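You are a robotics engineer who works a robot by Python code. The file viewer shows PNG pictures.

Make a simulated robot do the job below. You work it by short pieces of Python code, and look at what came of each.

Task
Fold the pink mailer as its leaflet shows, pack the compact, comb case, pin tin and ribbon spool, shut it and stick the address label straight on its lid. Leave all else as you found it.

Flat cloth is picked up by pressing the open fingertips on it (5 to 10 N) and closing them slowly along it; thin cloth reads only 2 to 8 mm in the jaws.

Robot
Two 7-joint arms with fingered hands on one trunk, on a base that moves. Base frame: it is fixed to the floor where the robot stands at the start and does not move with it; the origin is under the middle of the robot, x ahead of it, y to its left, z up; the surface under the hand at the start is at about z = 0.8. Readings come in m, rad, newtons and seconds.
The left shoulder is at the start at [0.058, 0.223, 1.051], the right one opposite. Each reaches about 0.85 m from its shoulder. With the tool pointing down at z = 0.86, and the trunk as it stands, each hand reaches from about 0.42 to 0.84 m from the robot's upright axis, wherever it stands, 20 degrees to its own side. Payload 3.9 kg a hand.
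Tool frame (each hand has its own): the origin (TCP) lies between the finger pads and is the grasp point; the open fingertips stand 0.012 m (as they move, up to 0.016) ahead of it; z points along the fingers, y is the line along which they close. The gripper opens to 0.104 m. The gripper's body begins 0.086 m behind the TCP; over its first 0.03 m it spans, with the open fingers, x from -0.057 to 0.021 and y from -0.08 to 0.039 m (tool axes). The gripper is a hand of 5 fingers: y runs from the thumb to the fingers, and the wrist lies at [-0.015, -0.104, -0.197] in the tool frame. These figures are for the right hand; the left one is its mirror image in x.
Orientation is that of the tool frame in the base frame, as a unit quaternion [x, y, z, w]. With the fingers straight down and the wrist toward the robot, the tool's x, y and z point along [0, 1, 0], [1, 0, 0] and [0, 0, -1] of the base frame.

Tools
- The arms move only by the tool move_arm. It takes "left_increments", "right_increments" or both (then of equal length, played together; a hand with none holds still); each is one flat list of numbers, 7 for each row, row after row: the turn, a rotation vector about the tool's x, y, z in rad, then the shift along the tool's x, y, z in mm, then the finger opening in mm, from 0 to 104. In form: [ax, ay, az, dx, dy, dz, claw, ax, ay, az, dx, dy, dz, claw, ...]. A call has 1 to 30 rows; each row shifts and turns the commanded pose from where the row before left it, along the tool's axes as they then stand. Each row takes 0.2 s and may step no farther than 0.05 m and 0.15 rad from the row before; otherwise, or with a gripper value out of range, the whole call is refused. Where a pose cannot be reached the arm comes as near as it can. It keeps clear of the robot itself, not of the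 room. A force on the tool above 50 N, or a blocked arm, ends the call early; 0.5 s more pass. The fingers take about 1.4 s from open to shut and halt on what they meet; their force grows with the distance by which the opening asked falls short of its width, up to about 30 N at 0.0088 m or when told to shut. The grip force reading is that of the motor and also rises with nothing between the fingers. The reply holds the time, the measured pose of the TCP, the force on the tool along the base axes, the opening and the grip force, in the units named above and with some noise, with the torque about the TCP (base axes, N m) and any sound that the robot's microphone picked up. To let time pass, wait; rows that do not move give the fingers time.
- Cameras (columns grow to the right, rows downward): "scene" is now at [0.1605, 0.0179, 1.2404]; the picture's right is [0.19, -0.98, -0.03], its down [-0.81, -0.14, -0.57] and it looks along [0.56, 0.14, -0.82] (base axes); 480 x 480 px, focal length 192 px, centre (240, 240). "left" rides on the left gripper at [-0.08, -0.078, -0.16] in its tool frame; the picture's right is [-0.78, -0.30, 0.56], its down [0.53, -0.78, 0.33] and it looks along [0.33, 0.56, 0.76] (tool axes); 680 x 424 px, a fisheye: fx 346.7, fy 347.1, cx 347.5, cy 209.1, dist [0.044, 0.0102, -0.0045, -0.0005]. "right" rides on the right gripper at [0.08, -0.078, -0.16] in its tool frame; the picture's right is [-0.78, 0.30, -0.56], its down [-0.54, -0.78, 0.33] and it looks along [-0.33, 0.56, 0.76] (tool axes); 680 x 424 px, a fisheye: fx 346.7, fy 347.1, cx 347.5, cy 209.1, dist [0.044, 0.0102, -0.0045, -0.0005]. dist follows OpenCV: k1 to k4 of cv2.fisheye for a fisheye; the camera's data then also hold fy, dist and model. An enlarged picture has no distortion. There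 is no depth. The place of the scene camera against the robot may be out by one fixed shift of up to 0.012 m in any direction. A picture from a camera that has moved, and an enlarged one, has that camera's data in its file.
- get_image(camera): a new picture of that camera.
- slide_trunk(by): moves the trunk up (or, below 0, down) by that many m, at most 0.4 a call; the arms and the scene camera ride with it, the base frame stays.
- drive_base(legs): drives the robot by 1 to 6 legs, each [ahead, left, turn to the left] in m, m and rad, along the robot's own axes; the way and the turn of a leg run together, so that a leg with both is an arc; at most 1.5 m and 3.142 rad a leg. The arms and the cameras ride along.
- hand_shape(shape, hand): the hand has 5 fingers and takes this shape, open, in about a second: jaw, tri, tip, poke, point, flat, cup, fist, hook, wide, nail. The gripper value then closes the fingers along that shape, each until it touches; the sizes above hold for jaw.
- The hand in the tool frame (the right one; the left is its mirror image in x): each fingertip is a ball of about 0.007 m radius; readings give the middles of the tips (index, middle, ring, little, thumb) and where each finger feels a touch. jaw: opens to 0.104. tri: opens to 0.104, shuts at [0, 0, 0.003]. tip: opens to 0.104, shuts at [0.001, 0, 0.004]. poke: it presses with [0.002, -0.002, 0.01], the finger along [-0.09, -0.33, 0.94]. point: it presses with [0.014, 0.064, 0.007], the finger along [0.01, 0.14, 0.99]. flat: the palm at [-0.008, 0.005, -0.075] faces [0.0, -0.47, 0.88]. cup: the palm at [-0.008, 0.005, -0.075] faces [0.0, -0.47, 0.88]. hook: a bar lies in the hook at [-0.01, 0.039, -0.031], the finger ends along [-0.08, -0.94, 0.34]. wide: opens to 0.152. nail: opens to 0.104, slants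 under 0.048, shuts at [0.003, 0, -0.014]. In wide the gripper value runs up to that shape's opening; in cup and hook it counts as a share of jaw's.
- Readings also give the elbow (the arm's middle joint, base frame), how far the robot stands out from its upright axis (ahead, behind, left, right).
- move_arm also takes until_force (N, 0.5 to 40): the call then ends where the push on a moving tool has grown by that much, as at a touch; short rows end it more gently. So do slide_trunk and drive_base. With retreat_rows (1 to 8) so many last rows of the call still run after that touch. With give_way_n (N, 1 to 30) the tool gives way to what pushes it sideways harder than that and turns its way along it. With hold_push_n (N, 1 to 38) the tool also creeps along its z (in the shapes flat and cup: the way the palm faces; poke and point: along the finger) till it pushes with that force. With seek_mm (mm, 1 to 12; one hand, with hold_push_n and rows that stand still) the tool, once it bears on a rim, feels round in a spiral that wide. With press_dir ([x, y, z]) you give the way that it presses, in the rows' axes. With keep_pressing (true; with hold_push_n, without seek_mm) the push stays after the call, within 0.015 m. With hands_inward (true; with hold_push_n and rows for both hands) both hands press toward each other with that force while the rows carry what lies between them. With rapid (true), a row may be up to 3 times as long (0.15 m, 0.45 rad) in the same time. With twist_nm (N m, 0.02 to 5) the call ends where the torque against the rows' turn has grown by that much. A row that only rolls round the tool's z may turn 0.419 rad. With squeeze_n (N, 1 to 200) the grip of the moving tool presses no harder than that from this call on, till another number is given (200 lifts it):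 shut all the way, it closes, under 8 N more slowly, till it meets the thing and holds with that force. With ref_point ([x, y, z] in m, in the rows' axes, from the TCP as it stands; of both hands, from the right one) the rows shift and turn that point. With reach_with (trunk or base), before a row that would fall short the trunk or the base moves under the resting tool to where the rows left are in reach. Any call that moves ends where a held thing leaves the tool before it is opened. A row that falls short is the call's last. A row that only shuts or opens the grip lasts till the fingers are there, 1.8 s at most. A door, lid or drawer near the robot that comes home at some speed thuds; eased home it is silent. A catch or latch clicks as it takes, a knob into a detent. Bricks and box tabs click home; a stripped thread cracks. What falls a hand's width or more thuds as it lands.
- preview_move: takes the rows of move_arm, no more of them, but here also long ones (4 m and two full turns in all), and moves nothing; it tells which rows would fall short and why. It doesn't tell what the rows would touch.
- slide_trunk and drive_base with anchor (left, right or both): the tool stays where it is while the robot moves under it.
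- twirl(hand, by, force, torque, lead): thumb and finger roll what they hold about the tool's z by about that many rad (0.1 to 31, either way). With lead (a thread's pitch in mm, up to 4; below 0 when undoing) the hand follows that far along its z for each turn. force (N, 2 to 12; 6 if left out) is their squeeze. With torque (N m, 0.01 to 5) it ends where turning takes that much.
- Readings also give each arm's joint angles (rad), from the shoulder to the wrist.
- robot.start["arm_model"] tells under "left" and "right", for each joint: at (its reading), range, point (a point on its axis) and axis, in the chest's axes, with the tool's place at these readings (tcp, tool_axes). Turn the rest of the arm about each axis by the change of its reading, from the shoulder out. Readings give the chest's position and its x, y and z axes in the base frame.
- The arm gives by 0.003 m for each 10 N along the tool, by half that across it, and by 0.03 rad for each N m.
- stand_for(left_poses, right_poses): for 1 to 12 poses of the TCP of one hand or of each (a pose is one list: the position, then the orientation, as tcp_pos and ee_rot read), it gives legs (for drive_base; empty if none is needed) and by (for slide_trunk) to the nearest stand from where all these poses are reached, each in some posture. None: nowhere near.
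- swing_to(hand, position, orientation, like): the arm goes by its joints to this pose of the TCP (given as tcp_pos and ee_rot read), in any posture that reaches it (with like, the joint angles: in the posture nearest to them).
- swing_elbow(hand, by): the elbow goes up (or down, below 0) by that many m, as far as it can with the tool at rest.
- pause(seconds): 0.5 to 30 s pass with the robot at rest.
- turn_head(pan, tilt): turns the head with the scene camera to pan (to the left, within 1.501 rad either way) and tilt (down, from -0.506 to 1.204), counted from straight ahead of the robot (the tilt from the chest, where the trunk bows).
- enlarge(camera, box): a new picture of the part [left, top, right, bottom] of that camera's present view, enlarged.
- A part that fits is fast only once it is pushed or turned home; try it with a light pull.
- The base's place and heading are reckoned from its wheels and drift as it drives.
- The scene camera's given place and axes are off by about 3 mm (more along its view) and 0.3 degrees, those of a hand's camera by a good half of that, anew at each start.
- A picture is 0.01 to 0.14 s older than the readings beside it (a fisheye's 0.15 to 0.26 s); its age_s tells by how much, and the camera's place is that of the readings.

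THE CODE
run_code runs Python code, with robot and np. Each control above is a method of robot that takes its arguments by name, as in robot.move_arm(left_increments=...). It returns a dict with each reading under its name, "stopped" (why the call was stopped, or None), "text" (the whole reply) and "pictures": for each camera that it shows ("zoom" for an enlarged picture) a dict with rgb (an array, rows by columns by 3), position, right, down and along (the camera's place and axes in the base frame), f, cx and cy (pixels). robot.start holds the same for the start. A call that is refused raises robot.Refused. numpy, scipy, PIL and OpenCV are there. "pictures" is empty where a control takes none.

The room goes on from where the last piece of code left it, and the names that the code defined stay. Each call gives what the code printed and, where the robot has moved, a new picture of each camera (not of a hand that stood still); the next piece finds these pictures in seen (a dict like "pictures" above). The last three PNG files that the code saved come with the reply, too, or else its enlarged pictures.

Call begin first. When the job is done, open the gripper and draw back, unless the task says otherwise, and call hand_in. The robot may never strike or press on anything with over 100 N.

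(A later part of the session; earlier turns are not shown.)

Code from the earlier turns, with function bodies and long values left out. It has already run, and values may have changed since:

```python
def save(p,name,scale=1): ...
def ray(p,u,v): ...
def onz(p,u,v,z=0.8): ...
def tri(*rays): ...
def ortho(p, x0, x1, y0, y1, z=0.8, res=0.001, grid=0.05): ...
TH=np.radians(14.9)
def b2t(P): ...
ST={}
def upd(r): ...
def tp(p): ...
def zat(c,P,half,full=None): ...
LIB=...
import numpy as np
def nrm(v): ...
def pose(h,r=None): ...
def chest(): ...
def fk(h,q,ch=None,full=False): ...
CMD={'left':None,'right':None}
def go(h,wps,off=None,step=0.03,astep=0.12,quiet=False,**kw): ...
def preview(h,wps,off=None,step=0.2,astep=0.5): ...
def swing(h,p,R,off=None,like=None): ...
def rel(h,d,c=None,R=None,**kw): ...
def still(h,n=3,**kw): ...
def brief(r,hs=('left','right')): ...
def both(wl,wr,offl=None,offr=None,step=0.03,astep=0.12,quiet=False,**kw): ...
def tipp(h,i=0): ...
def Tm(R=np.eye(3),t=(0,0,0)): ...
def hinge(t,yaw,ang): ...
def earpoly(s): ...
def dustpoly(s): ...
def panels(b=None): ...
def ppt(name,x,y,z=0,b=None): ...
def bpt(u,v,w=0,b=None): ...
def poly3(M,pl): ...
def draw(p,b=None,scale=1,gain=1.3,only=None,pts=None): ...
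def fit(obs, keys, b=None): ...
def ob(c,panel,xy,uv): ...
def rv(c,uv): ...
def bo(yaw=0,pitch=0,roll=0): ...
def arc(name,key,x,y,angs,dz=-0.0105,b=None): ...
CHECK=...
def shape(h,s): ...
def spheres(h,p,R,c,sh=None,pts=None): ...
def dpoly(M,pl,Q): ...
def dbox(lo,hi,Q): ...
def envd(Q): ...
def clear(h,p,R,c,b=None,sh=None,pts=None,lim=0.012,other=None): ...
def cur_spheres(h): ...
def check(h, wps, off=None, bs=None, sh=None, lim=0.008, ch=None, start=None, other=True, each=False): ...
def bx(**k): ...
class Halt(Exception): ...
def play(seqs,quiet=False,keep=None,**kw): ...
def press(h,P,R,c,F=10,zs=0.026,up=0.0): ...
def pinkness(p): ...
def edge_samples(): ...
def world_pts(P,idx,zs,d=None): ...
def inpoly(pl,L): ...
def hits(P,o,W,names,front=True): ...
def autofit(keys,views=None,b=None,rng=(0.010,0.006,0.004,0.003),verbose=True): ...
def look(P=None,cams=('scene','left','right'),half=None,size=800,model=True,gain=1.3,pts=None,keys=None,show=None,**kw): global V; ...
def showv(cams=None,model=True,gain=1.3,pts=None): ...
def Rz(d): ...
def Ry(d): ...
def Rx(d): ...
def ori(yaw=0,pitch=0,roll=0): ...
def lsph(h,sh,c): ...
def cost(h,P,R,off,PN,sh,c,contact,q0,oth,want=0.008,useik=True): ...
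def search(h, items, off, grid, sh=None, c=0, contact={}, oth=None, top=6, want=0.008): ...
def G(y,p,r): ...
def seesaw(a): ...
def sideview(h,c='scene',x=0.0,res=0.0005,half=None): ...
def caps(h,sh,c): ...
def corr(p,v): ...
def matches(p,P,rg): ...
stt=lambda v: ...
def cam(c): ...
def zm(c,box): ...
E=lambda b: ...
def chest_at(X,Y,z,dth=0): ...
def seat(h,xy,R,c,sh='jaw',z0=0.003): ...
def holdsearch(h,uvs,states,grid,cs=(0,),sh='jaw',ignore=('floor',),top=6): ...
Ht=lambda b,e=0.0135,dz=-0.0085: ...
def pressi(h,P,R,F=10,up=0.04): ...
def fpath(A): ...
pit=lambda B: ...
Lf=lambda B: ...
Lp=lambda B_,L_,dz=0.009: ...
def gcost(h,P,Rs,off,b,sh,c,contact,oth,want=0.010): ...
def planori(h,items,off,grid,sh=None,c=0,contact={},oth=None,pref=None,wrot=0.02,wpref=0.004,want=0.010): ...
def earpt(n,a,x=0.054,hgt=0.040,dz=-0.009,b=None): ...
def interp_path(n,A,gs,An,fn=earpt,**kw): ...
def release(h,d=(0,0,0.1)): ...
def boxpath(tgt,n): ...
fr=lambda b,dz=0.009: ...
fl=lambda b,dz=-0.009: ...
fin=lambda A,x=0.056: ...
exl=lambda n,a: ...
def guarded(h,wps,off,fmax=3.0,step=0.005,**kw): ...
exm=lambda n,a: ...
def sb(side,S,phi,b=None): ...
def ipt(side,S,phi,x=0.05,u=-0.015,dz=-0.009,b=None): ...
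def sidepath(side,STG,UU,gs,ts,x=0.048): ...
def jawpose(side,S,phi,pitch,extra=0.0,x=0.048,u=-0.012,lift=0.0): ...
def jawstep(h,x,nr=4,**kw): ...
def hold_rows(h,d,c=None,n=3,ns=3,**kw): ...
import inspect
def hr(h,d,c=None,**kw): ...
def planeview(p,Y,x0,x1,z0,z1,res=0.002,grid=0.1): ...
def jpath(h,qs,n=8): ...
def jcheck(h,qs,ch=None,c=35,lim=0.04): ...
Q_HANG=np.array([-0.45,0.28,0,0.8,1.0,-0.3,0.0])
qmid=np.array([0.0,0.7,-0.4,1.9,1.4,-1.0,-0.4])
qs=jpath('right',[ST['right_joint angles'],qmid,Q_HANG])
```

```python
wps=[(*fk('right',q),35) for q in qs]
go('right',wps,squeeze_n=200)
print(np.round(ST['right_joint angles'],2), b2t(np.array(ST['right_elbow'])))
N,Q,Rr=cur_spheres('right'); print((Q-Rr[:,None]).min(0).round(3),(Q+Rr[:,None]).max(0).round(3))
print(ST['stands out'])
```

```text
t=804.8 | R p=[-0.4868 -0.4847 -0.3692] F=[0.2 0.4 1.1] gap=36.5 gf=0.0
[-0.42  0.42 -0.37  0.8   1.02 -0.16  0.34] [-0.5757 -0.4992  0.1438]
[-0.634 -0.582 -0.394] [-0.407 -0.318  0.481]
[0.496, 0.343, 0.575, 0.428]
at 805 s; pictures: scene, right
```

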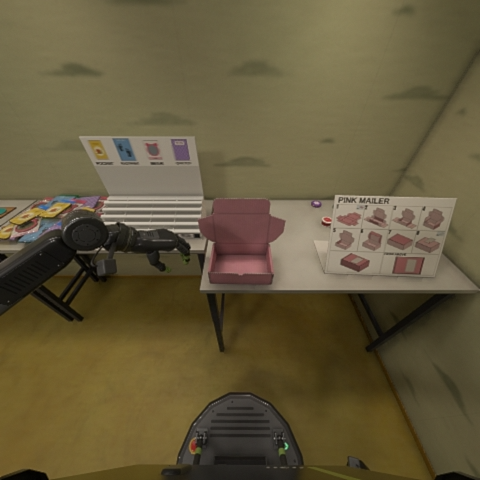

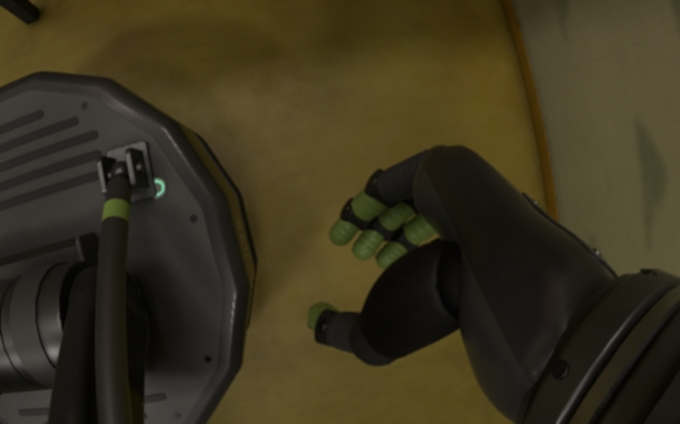

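```python
rel('right',[0,0.06,0.0],quiet=True)
upd(robot.slide_trunk(by=0.045)); CMD['left']=CMD['right']=None
print(chest(),ST['trunk travel left (down, up)'])
def base_now():
    x,y,h=ST['robot x, y, heading']; P=b2t([x,y,0]); return P[0],P[1],np.degrees(h-TH)
def body_spheres():
    X,Y,d=base_now(); zc=chest()[0][2]; cx=(Rz(-d)@(chest()[0]-[X,Y,0]))[0]
    C=[('chest',(cx+0.04,-0.2,zc),(cx+0.04,0.2,zc),0.11),('belly',(cx+0.02,0,zc-0.08),(cx+0.01,0,zc-0.27),0.135),('thigh',(cx,0,zc-0.3),(-0.27,0,-0.2),0.115),
       ('strut',(0.1,0.17,-0.55),(-0.1,0.17,-0.35),0.03),('strut',(0.1,-0.17,-0.55),(-0.1,-0.17,-0.35),0.03)]
    N=[];Q=[];Rr=[]
    for n,a,b,r in C:
        for t in np.linspace(0,1,8): N.append(n);Q.append(np.array([X,Y,0])+Rz(d)@(np.array(a)*(1-t)+np.array(b)*t));Rr.append(r)
    for a in np.linspace(0,2*np.pi,24,endpoint=False): N.append('base');Q.append([X+0.24*np.cos(a),Y+0.24*np.sin(a),-0.66]);Rr.append(0.05)
    return np.array(N),np.array(Q),np.array(Rr)
def env2(Q,b=None):
    D=envd(Q); D['table']=dbox((-0.006,-1.04,-0.09),(0.63,0.0,0),Q); D['table2']=dbox((0.195,0.01,-0.09),(0.63,1.5,0),Q)
    D['legL']=dbox((0.01,-0.09,-0.8),(0.63,0.1,0),Q); D['legR']=dbox((0.01,-1.04,-0.8),(0.63,-0.95,0),Q)
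    D['cab']=dbox((-2,-1.1,-0.8),(-0.78,-0.85,1.2),Q); D['shelf']=dbox((-2,0.35,-0.8),(-1.04,1.5,1.2),Q)
    D['lfoot']=dbox((0.07,-0.94,0),(0.265,-0.49,0.005),Q)
    D['box']=np.min([dpoly(M,pl,Q) for M,pl in panels(b).values()],0)-0.0015
    return D
def drivecheck(path,lim=0.06,extra=None):
    X0,Y0,d0=base_now(); S=[body_spheres()]
    for h in('left','right'):
        N,Q,Rr=cur_spheres(h); S.append((np.array([h[0]+'.'+n for n in N]),Q,Rr))
    if extra is not None: S.append(extra)
    N=np.concatenate([s[0] for s in S]); Q=np.concatenate([s[1] for s in S]); Rr=np.concatenate([s[2] for s in S])
    Ql=(Q-[X0,Y0,0])@Rz(d0); a=np.array([X0,Y0,d0]); mn=9
    for i,b in enumerate(path):
        b=np.array(b,float); worst={}
        n=int(max(np.linalg.norm((b-a)[:2])/0.02,abs(b[2]-a[2])/3))+2
        for t in np.linspace(0,1,n):
            c=a+(b-a)*t; W=Ql@Rz(c[2]).T+[c[0],c[1],0]
            for k,d in env2(W).items():
                d=d-Rr
                for part in set(N[d<lim]): worst[k+':'+part]=min(worst.get(k+':'+part,9),float(d[N==part].min()))
        print(i,tuple(b),' '.join('%s=%.0f'%(k,1000*v) for k,v in sorted(worst.items(),key=lambda x:x[1])[:8]) or 'clear'); a=b
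        mn=min([mn]+list(worst.values()))
    return mn
def drive(path,need=0.03,**kw):
    if drivecheck(path)<need: raise Halt('too close')
    for X,Y,d in path:
        X0,Y0,d0=base_now(); v=Rz(-d0)@[X-X0,Y-Y0,0]; legs=[]
        if np.hypot(v[0],v[1])>0.003: legs.append([float(v[0]),float(v[1]),0.0])
        if abs(d-d0)>0.3: legs.append([0.0,0.0,float(np.radians(d-d0))])
        if not legs: continue
        r=upd(robot.drive_base(legs=legs,**kw)); CMD['left']=CMD['right']=None
        print('base',np.round(base_now(),3),r['stopped'] or '', r.get('heard',''))
        if r['stopped']: raise Halt(str(r['stopped']))
check('left',[([0.0,0.0,0.34],ori(-45,25,0),35)])
go('left',[([0.0,0.0,0.34],ori(-45,25,0),35)])
print(np.round(ST['left_joint angles'],2),ST['stands out'])
drivecheck([(-0.48,-0.5,0),(-0.2,-0.5,0),(-0.2,-0.5,-25)])
```

```text
(array([-0.5115, -0.1493,  0.4685]), array([[ 1.    ,  0.0013, -0.0006],
       [-0.0013,  1.    ,  0.0006],
       [ 0.0006, -0.0006,  1.    ]])) [-0.384, 0.007]
0 ok m0.47 
t=808.9 | L p=[0.0026 0.002  0.3398] F=[-0.8  0.5  0.3] gap=35.8 gf=0.0
[ 0.79  0.88 -0.53  2.04  1.24 -1.01  0.04] [0.539, 0.309, 0.551, 0.37]
0 (np.float64(-0.48), np.float64(-0.5), np.float64(0.0)) clear
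1 (np.float64(-0.2), np.float64(-0.5), np.float64(0.0)) clear
2 (np.float64(-0.2), np.float64(-0.5), np.float64(-25.0)) box:l.upper=1 box:l.fore=9
at 809 s; pictures: scene, right, left
```

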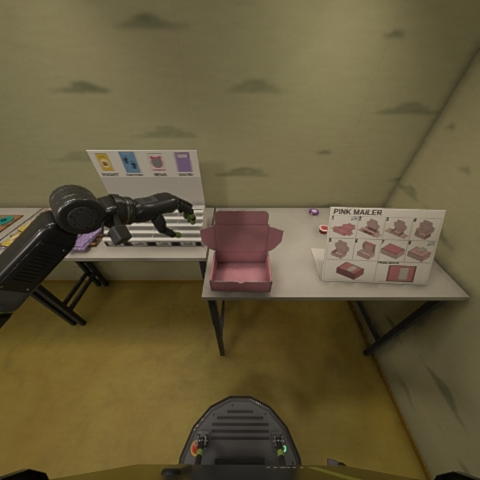

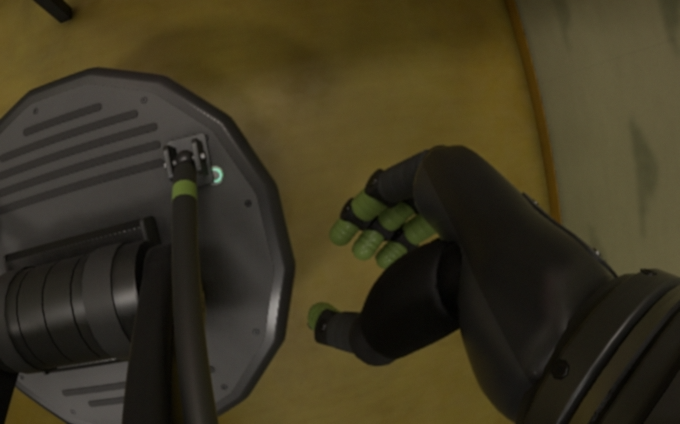

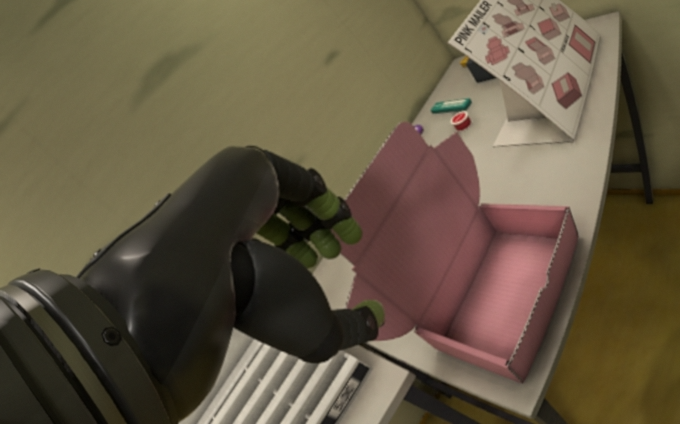

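```python
drive([(-0.48,-0.55,0),(-0.22,-0.55,0)])
upd(robot.turn_head(pan=0.0,tilt=0.85))
look(keys=['x','y','yaw'],cams=('scene',))
```

```text
0 (np.float64(-0.48), np.float64(-0.55), np.float64(0.0)) clear
1 (np.float64(-0.22), np.float64(-0.55), np.float64(0.0)) clear
base [-0.481 -0.554  0.226]  
base [-0.218 -0.551  0.398]  
x=0.0940 y=-0.1583 yaw=-0.9 | n [274] med 0.77
at 815 s; pictures: scene, right, left, a.png
```

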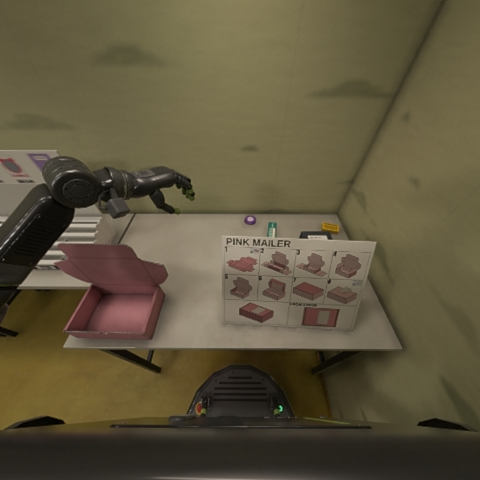

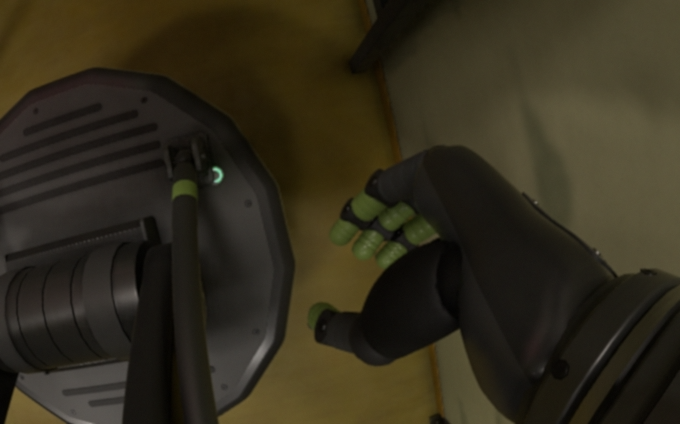

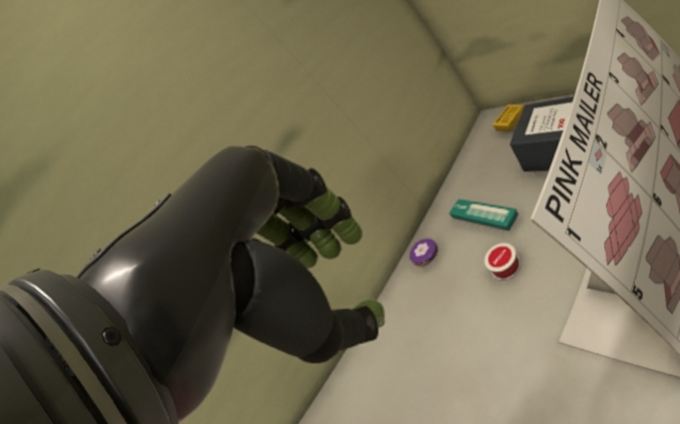

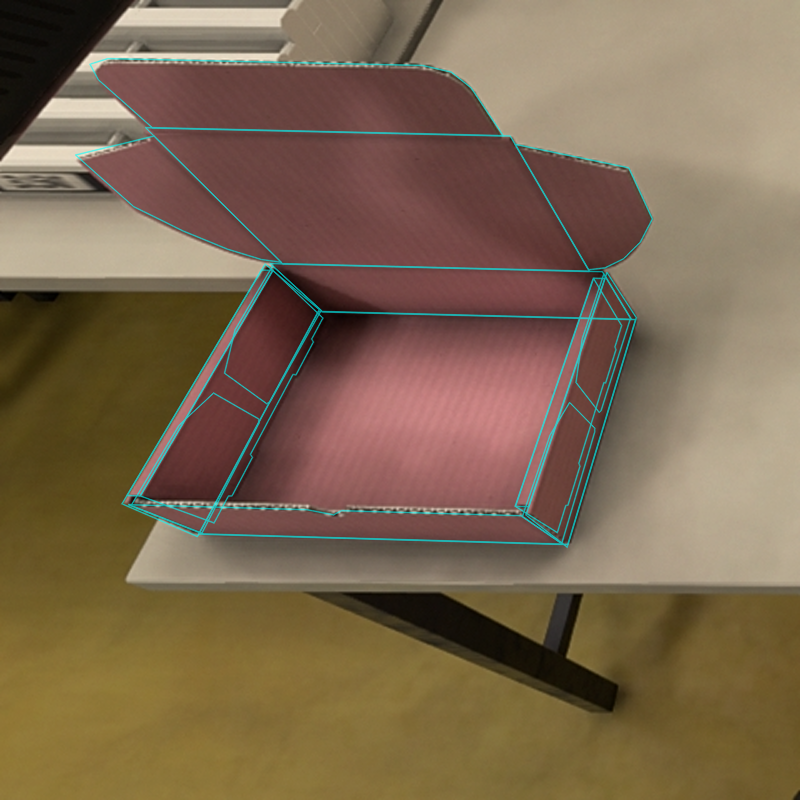

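```python
VA={}
VA['lf']=zm('scene',[215,205,380,370]); save(VA['lf'],'z0.png',2)
VA['it']=zat('left',[0.47,-0.63,0.02],75); save(VA['it'],'z1.png',1.5)
VA['tin']=zat('left',[0.45,-0.9,0.04],60); save(VA['tin'],'z2.png',1.5)
VA['sc']=zat('scene',[0.5,-0.78,0.02],55)
print(np.round(ST['left_joint angles'],2), b2t(np.array(ST['left_elbow'])), pose('left')[0])
```

```text
[ 0.79  0.88 -0.53  2.04  1.24 -1.01  0.04] [-0.0443 -0.0804  0.3291] [ 0.2663 -0.3974  0.3395]
at 815 s; pictures: z0.png, z1.png, z2.png
```

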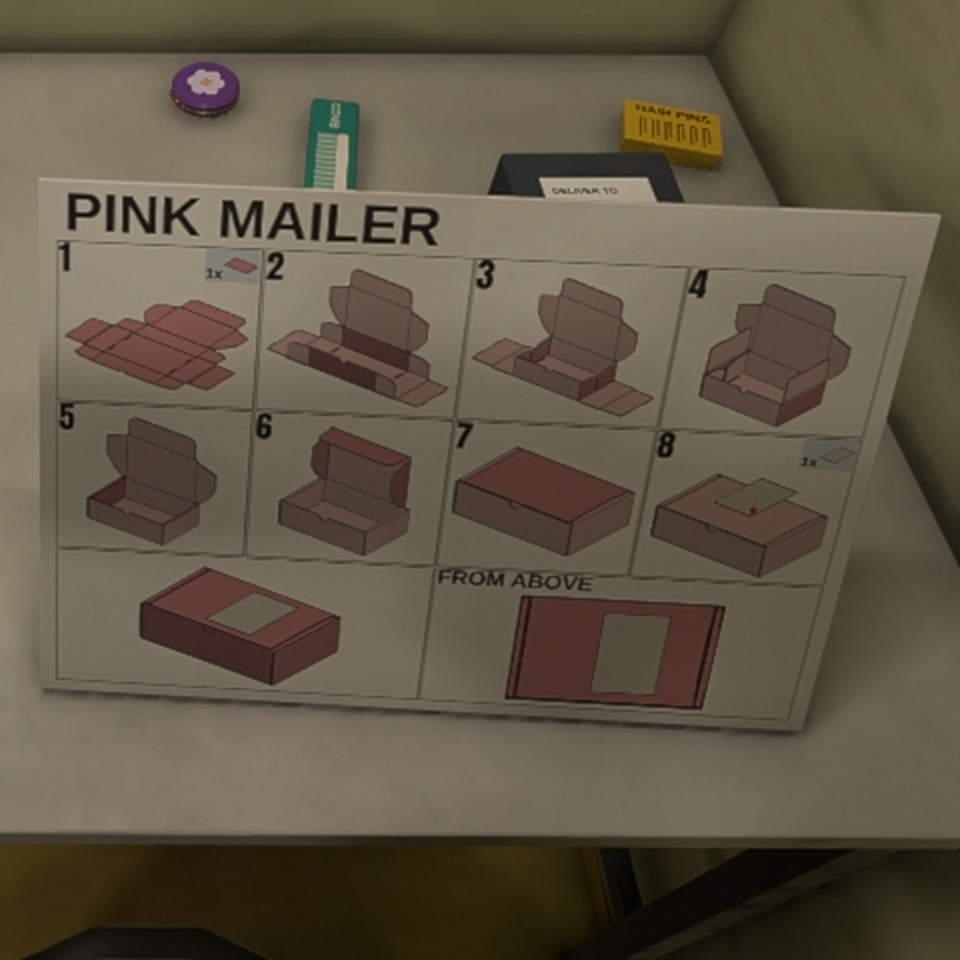

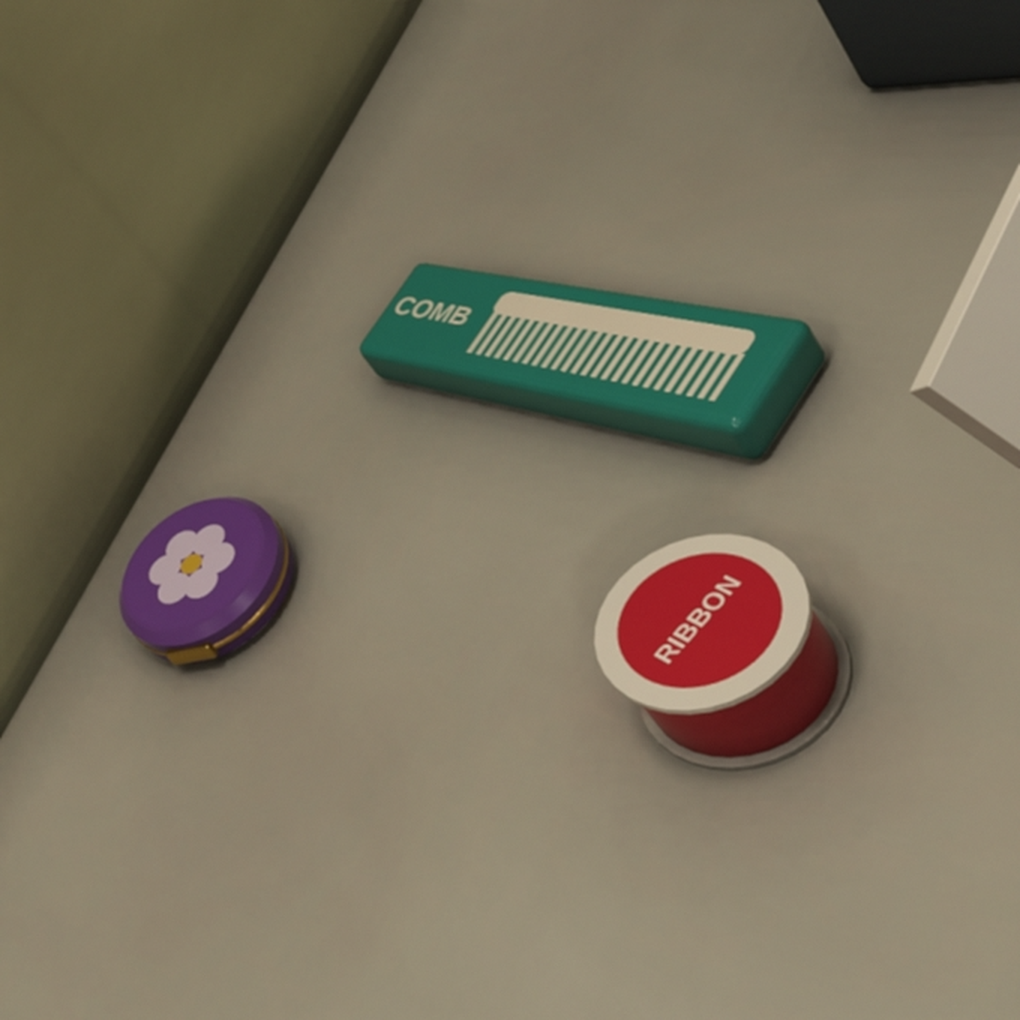

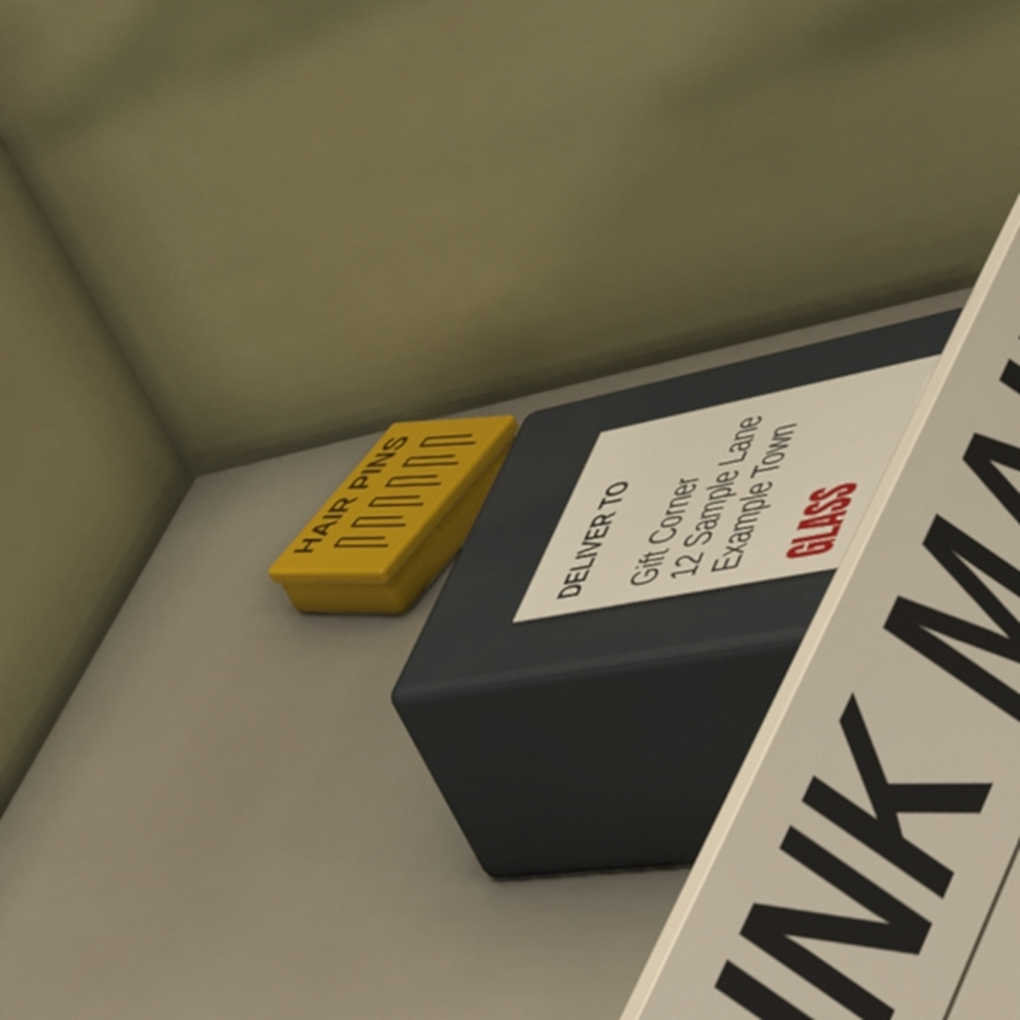

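```python
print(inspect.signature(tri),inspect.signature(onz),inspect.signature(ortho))
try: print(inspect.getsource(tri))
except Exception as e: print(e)
def T2(*a):
    A=np.zeros((3,3)); b=np.zeros(3); L=[]
    for p,uv,s in a:
        d=ray(p,*(np.array(uv)/s)) if len(inspect.signature(ray).parameters)==3 else ray(p,np.array(uv)/s)
        if isinstance(d,tuple): d=d[1]
        d=nrm(np.ravel(d)); o=np.array(p['position']); M=np.eye(3)-np.outer(d,d); A+=M; b+=M@o; L.append((M,o))
    P=np.linalg.solve(A,b); return P.round(4),[round(float(np.linalg.norm(M@(P-o))),4) for M,o in L]
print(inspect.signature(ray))
for n,s,l,k in [('tinBL',(626,99),(270,577),'tin'),('tinBR',(720,113),(392,423),'tin'),('tinFR',(722,150),(516,417),'tin'),('tinFL',(621,135),(388,574),'tin'),('compact',(206,82),(191,564),'it'),('combFarR',(358,100),(420,264),'it'),('combFarL',(313,98),(361,347),'it'),('labelTL',(540,178),(513,622),'tin'),('labelTR',(646,177),(600,433),'tin'),('dispBL',(501,154),(392,697),'tin'),('dispBR',(665,154),(527,412),'tin')]:
    print(n,*T2((VA['lf'],s,2),(VA[k],l,1.5)))
```

```text
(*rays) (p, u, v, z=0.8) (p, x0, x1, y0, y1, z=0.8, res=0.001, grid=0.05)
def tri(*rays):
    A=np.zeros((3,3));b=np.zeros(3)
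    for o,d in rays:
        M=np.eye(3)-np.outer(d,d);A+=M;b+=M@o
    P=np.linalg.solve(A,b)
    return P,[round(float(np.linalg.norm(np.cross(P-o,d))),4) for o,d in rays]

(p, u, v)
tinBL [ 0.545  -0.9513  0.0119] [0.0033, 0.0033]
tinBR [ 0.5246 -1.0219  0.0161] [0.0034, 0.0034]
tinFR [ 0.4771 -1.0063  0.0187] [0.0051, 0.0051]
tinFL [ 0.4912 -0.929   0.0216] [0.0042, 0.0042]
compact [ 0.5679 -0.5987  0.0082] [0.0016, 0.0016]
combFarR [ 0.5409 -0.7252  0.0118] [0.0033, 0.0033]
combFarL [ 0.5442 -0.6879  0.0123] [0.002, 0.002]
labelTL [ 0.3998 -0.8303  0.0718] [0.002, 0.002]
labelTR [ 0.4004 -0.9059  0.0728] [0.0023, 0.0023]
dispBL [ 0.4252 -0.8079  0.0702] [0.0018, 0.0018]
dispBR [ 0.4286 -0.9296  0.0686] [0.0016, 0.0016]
at 815 s; pictures: none, as the robot has not moved
```

```python
r=upd(robot.swing_elbow(hand='left',by=0.1)); CMD['left']=None
print(brief(r,['left'])); print(np.round(ST['left_joint angles'],2), b2t(np.array(ST['left_elbow'])))
rel('left',[0.01,0,0.0]); print(np.round(ST['left_joint angles'],2), b2t(np.array(ST['left_elbow'])))
drivecheck([(-0.16,-0.61,0),(-0.16,-0.61,-35)])
```

```text
t=816.1 | L p=[ 0.2661 -0.3972  0.3397] F=[0.9 0.1 1.1] gap=35.8 gf=0.0
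[ 1.25  1.11 -1.16  2.04  1.35 -0.67  0.17] [-0.0524 -0.0441  0.4248]
t=816.8 | L p=[ 0.2768 -0.3969  0.3397] F=[-0.5 -0.3  0.5] gap=35.8 gf=0.1
[ 1.25  1.09 -1.16  2.    1.37 -0.67  0.14] [-0.0456 -0.0463  0.4251]
0 (np.float64(-0.16), np.float64(-0.61), np.float64(0.0)) rwall:r.L=56 rwall:r.P=57
1 (np.float64(-0.16), np.float64(-0.61), np.float64(-35.0)) rwall:r.L=56 rwall:r.P=57
at 817 s; pictures: scene, left
```

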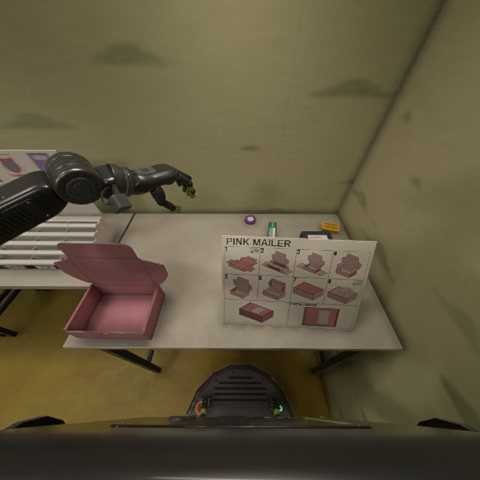

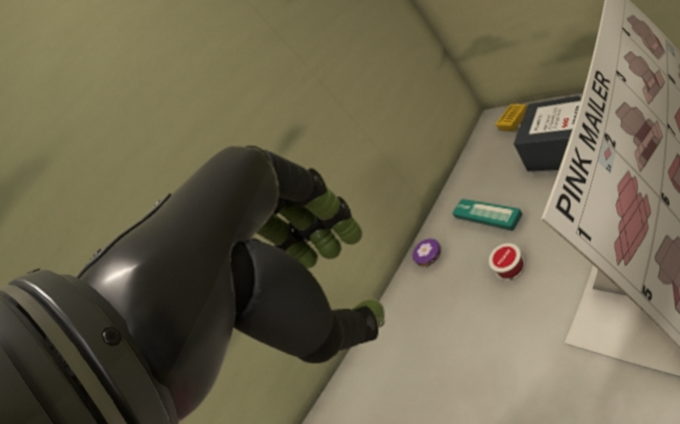

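```python
drive([(-0.218,-0.551,-35),(-0.16,-0.61,-35)])
upd(robot.turn_head(pan=0.3,tilt=0.8))
print(pose('left'),np.round(ST['left_joint angles'],2), b2t(np.array(ST['left_elbow'])))
```

```text
0 (np.float64(-0.218), np.float64(-0.551), np.float64(-35.0)) clear
1 (np.float64(-0.16), np.float64(-0.61), np.float64(-35.0)) clear
base [ -0.217  -0.552 -33.808]  
base [ -0.16   -0.611 -35.011]  
(array([ 0.3332, -0.7684,  0.3392]), array([[ 0.9845,  0.162 ,  0.0669],
       [ 0.1751, -0.8919, -0.4171],
       [-0.0079,  0.4223, -0.9064]])) [ 1.25  1.09 -1.16  2.    1.37 -0.67  0.14] [ 0.2735 -0.2943  0.4242]
at 822 s; pictures: scene, right, left
```

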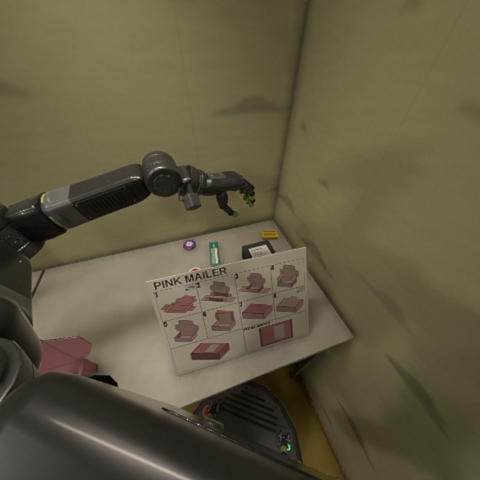

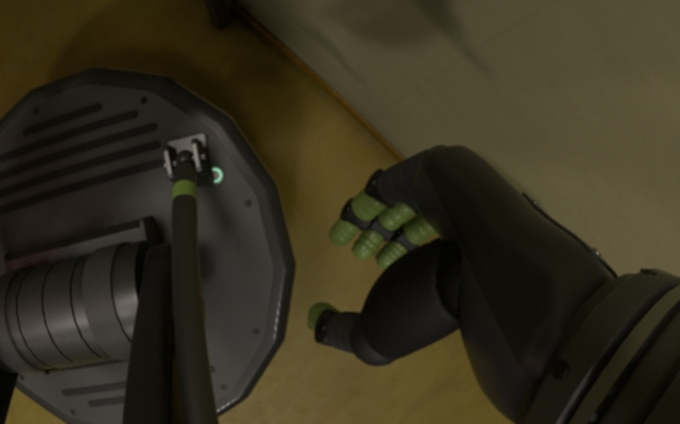

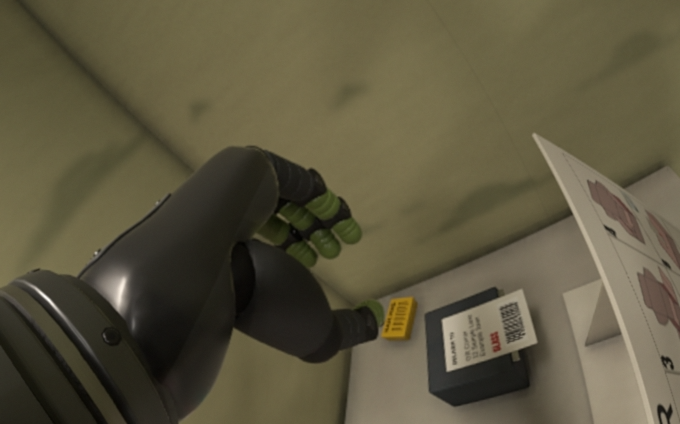

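```python
VB={}
VB['d1']=zm('left',[370,255,560,424]); VB['f1']=cam('left'); save(VB['d1'],'z0.png',1.5)
wps=[([0.42,-0.70,0.25],ori(-75,5,0),35),([0.42,-0.72,0.13],ori(-85,10,0),35)]
check('left',wps)
go('left',wps)
print(np.round(ST['left_joint angles'],2), b2t(np.array(ST['left_elbow'])))
VB['f2']=cam('left'); VB['d2']=zat('left',[0.38,-0.89,0.04],120); save(VB['d2'],'z1.png',1.5)
```

```text
0 ok m0.56 
1 ok m0.87 
t=824.9 | L p=[ 0.4211 -0.7202  0.1298] F=[ 0.2 -0.4 -0.4] gap=35.8 gf=0.2
[ 1.01  0.94 -1.23  1.46  1.72 -0.68 -0.64] [ 0.2669 -0.3274  0.3606]
at 825 s; pictures: scene, left, z0.png, z1.png
```

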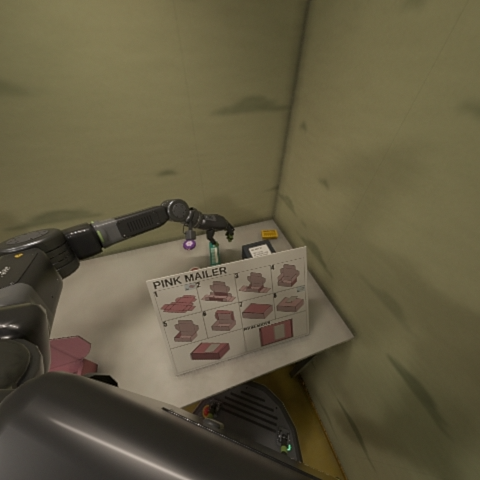

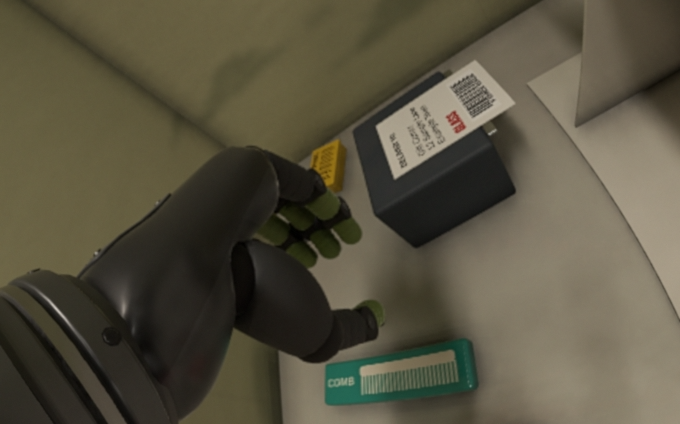

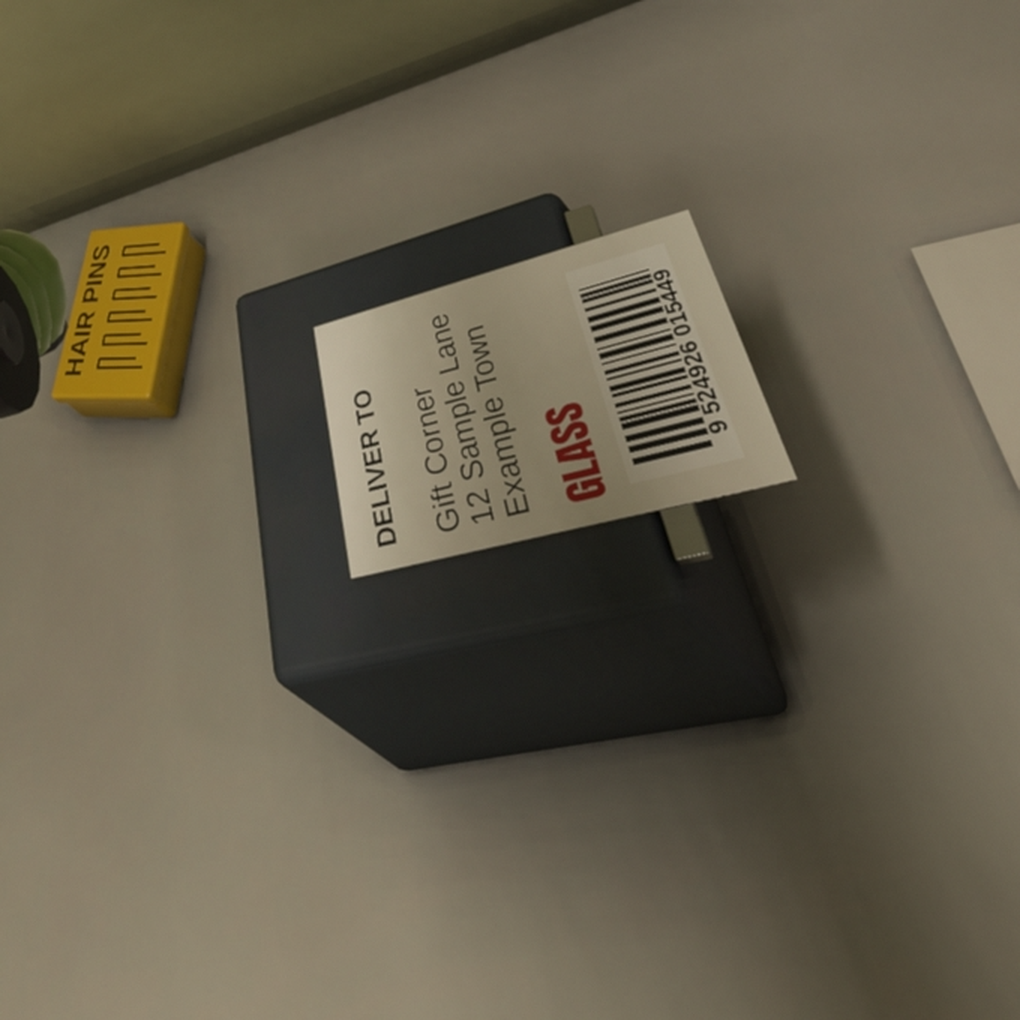

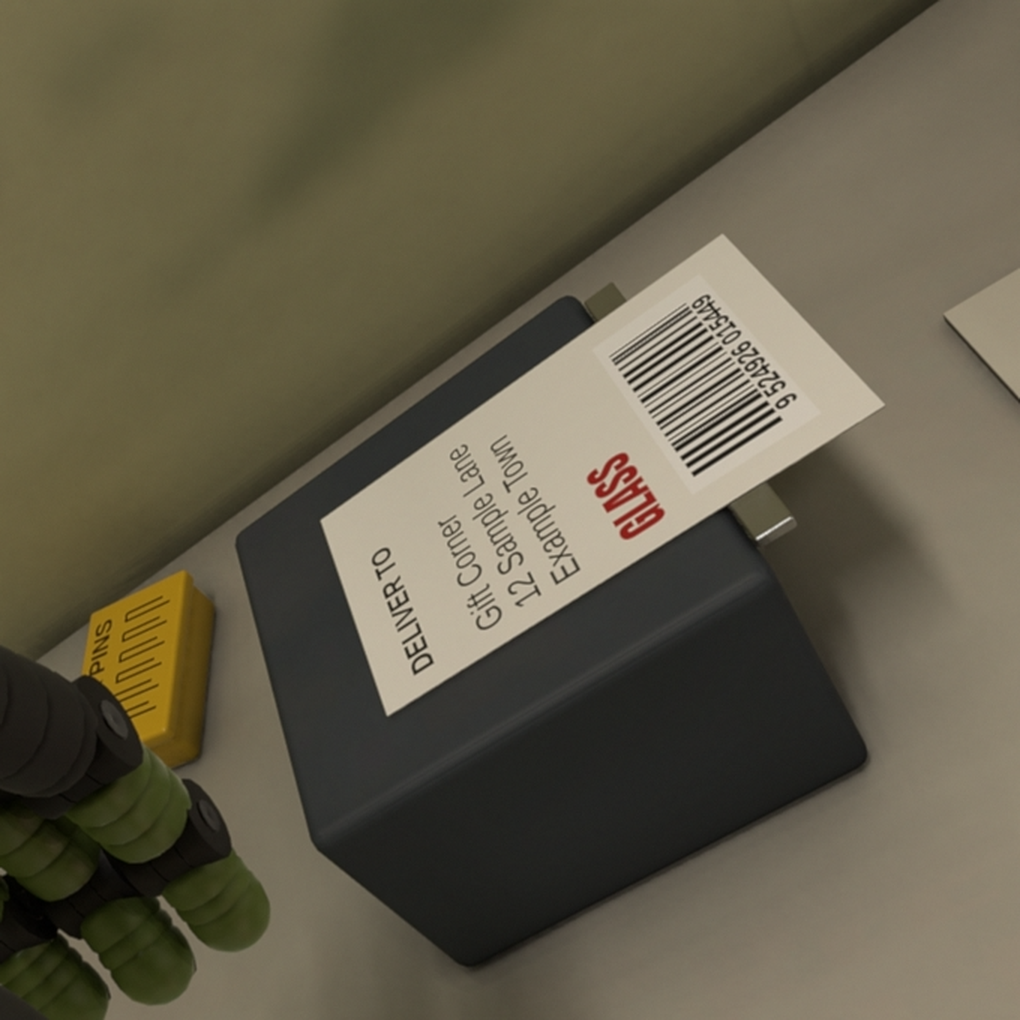

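```python
PT={}
for n,a,b in [('labTL',(351,578),(387,716)),('labTR',(314,326),(320,520)),('labBR',(689,210),(722,234)),('labBL',(797,480),(885,405)),('barL',(711,553),(795,517)),('barR',(594,207),(611,283)),
              ('dBL',(275,675),(312,838)),('dBR',(238,298),(237,541)),('dBLbot',(402,769),(466,966)),('dFLbot',(787,708),(867,757)),('foot',(912,248),(944,317)),('tinFR',(184,224),(187,572)),('tinBR',(92,230),(90,614))]:
    P,e=T2((VB['d1'],a,1.5),(VB['d2'],b,1.5)); PT[n]=P; print(n,P,e)
zt=(PT['tinFR'][2]+PT['tinBR'][2])/2
for n,a in [('tinBL',(53,399)),('tinFL',(152,398)),('tinFR',(184,224)),('tinBR',(92,230))]: print(n,np.round(onz(VB['d1'],a[0]/1.5,a[1]/1.5,zt),4))
print('table edge',[np.round(onz(VB['d1'],u/1.5,v/1.5,0),3) for u,v in [(60,222),(350,113),(630,5)]])
```

```text
labTL [ 0.3991 -0.8175  0.0777] [0.0003, 0.0003]
labTR [ 0.4009 -0.8943  0.0771] [0.0003, 0.0003]
labBR [ 0.2865 -0.8964  0.0771] [0.0004, 0.0004]
labBL [ 0.2848 -0.8199  0.0777] [0.0003, 0.0003]
barL [ 0.3084 -0.808   0.0762] [0.0002, 0.0002]
barR [ 0.3108 -0.9069  0.0763] [0.0008, 0.0008]
dBL [ 0.4243 -0.7966  0.0779] [0.0003, 0.0003]
dBR [ 0.4286 -0.9152  0.0726] [0.0002, 0.0002]
dBLbot [ 0.4243 -0.7957  0.0046] [0.0005, 0.0005]
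dFLbot [ 0.3176 -0.7988  0.004 ] [0.0003, 0.0003]
foot [ 0.2439 -0.9139  0.0012] [0.0001, 0.0001]
tinFR [ 0.4772 -0.9927  0.0208] [0.0001, 0.0001]
tinBR [ 0.5217 -1.0038  0.0231] [0.0007, 0.0007]
tinBL [ 0.5399 -0.9319  0.022 ]
tinFL [ 0.4941 -0.9206  0.022 ]
tinFR [ 0.4764 -0.9917  0.022 ]
tinBR [ 0.5215 -1.0045  0.022 ]
table edge [array([ 0.554, -1.033,  0.   ]), array([ 0.408, -1.035,  0.   ]), array([ 0.292, -1.038,  0.   ])]
at 825 s; pictures: none, as the robot has not moved
```

```python
wps=[([0.44,-0.62,0.13],ori(-50,0,0),35),([0.44,-0.60,0.12],ori(-40,0,0),35)]
check('left',wps); go('left',wps,quiet=True)
shape('left','tri')
print(np.array(ST['left_fingertips']).round(4))
go('left',[(None,None,60,1),(None,None,60,3)])
print(np.array(ST['left_fingertips']).round(4))
VB['f3']=cam('left'); VB['i3']=zat('left',[0.45,-0.65,0.02],150); save(VB['i3'],'z0.png',1.5)
save(zat('scene',pose('left')[0]+[0,0,0.04],40),'z1.png',1.5)
```

```text
0 ok m0.80 
1 ok m0.75 
[[-0.008   0.0573  0.0044]
 [ 0.009   0.0583  0.0044]
 [ 0.0254 -0.0085 -0.0513]
 [ 0.0355 -0.0083 -0.0575]
 [ 0.0004 -0.059   0.0016]]
t=829.8 | L p=[ 0.4378 -0.5988  0.1223] F=[ 0.2 -0.  -0. ] gap=61.7 gf=0.1
[[-0.009   0.0364  0.0041]
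 [ 0.0085  0.0371  0.0042]
 [ 0.025  -0.0073 -0.0549]
 [ 0.0366 -0.0082 -0.0619]
 [ 0.0005 -0.0381  0.003 ]]
at 830 s; pictures: scene, left, z0.png, z1.png
```

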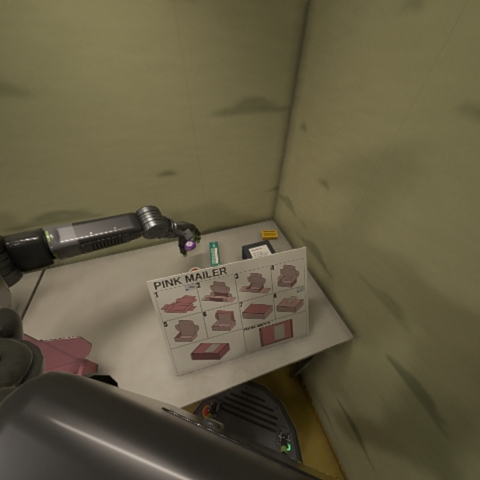

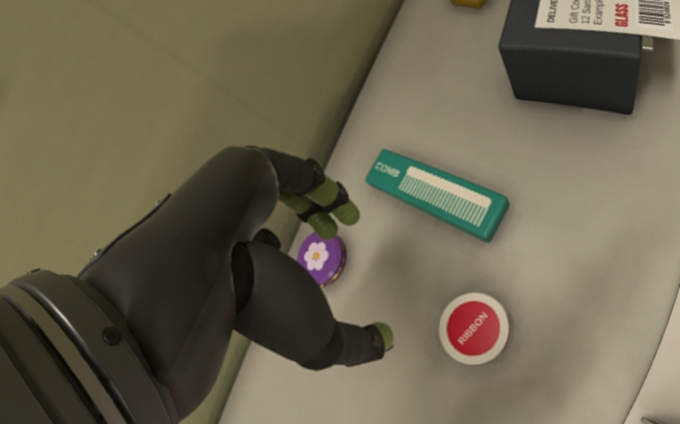

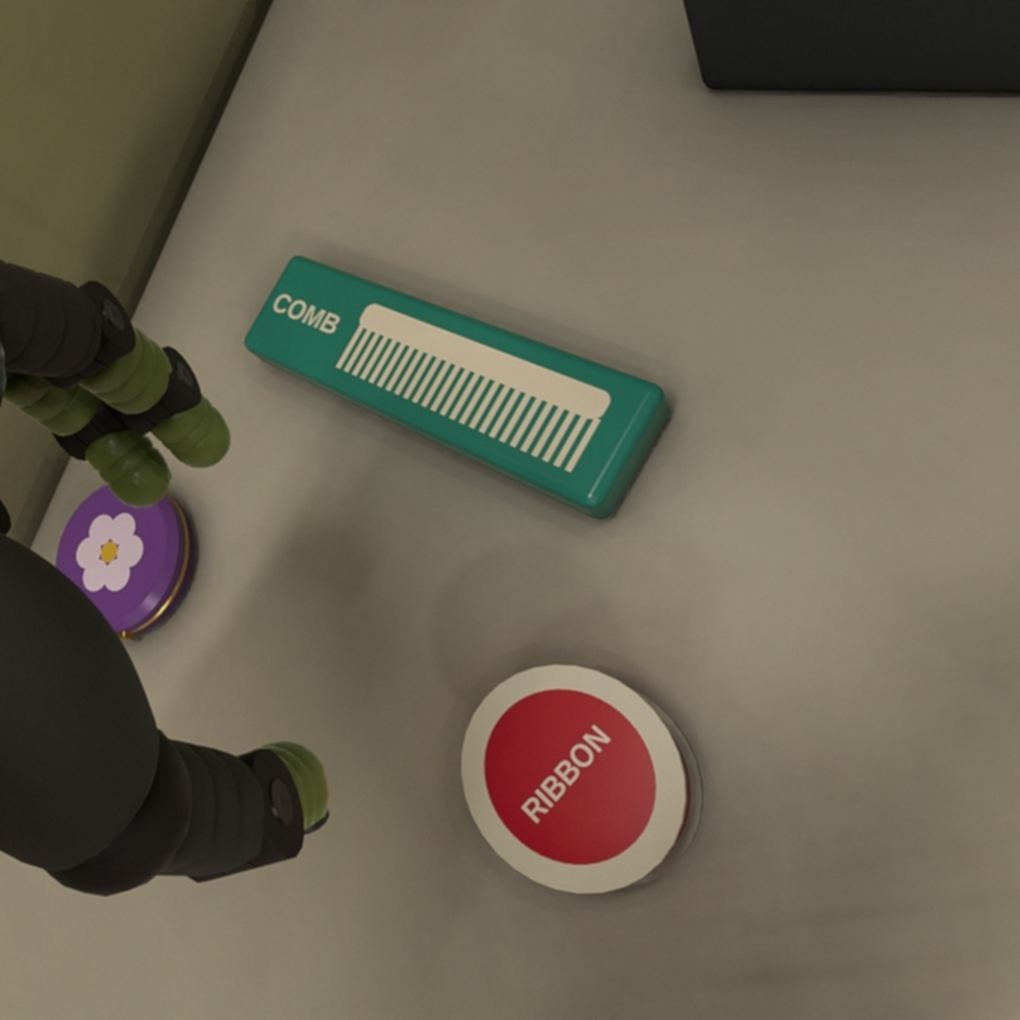

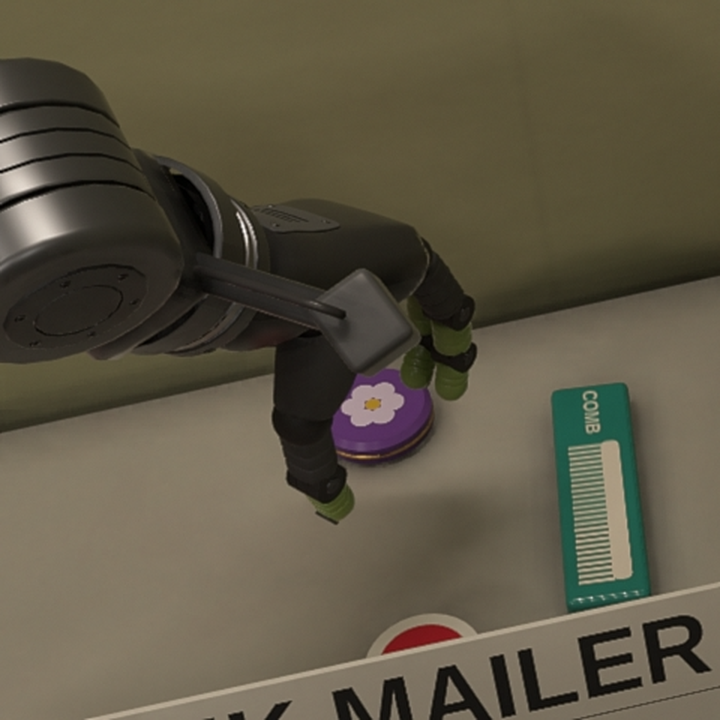

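```python
_caps0=caps
def caps(h,sh,c):
    if sh not in('tri','tip'): return _caps0(h,sh,c)
    A=[x for x in _caps0(h,'jaw',c) if x[0] not in ('RL' if sh=='tri' else 'MRL')]; B=[x for x in _caps0(h,'point',0) if x[0] in ('RL' if sh=='tri' else 'MRL')]
    s=-1 if h=='left' else 1; out=[]
    for n,a,b,r in A:
        if n in 'IM':
            dx=s*(0.0025 if sh=='tri' else -0.005); a=a+[dx*(a[2]>-0.06),0,0]; b=b+[dx*(b[2]>-0.06),0,0]
        out.append((n,a,b,r))
    return out+B
try: lsph.cache_clear()
except Exception as e: print(e)
wps=[([0.52,-0.56,0.12],ori(-60,-5,0),60)]
check('left',wps); go('left',wps,quiet=True)
VB['i4']=zat('left',[0.47,-0.64,0.02],170); save(VB['i4'],'z0.png',1.5)
```

```text
'function' object has no attribute 'cache_clear'
Traceback (most recent call last):
  File "code34", line 4, in caps
    if sh!='hook': return _caps0(h,sh,c)
                          ~~~~~~^^^^^^^^
  File "code34", line 4, in caps
    if sh!='hook': return _caps0(h,sh,c)
                          ~~~~~~^^^^^^^^
  File "code34", line 4, in caps
    if sh!='hook': return _caps0(h,sh,c)
                          ~~~~~~^^^^^^^^
RecursionError: maximum recursion depth exceeded
at 830 s; pictures: none, as the robot has not moved
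```

```python
_caps_hook=_caps0
ns={'np':np}; src=CHECK[CHECK.index('def caps'):CHECK.index('def spheres')]; exec(src,ns); _caps0=ns['caps']
def caps(h,sh,c):
    if sh not in('tri','tip'): return _caps_hook(h,sh,c)
    cur='RL' if sh=='tri' else 'MRL'
    A=[x for x in _caps0(h,'jaw',c) if x[0] not in cur]; B=[x for x in _caps0(h,'point',0) if x[0] in cur]
    s=-1 if h=='left' else 1; out=[]
    for n,a,b,r in A:
        if n in 'IM':
            dx=s*(0.0025 if sh=='tri' else -0.005); a=a+[dx*(a[2]>-0.06),0,0]; b=b+[dx*(b[2]>-0.06),0,0]
        out.append((n,a,b,r))
    return out+B
print(len(caps('left','tri',40)),len(caps('left','hook',40)))
wps=[([0.52,-0.56,0.12],ori(-60,-5,0),60)]
check('left',wps); go('left',wps,quiet=True)
VB['i4']=zat('left',[0.47,-0.64,0.02],170); save(VB['i4'],'z0.png',1.5)
```

```text
21 20
0 ok m0.83
at 831 s; pictures: scene, left, z0.png
```

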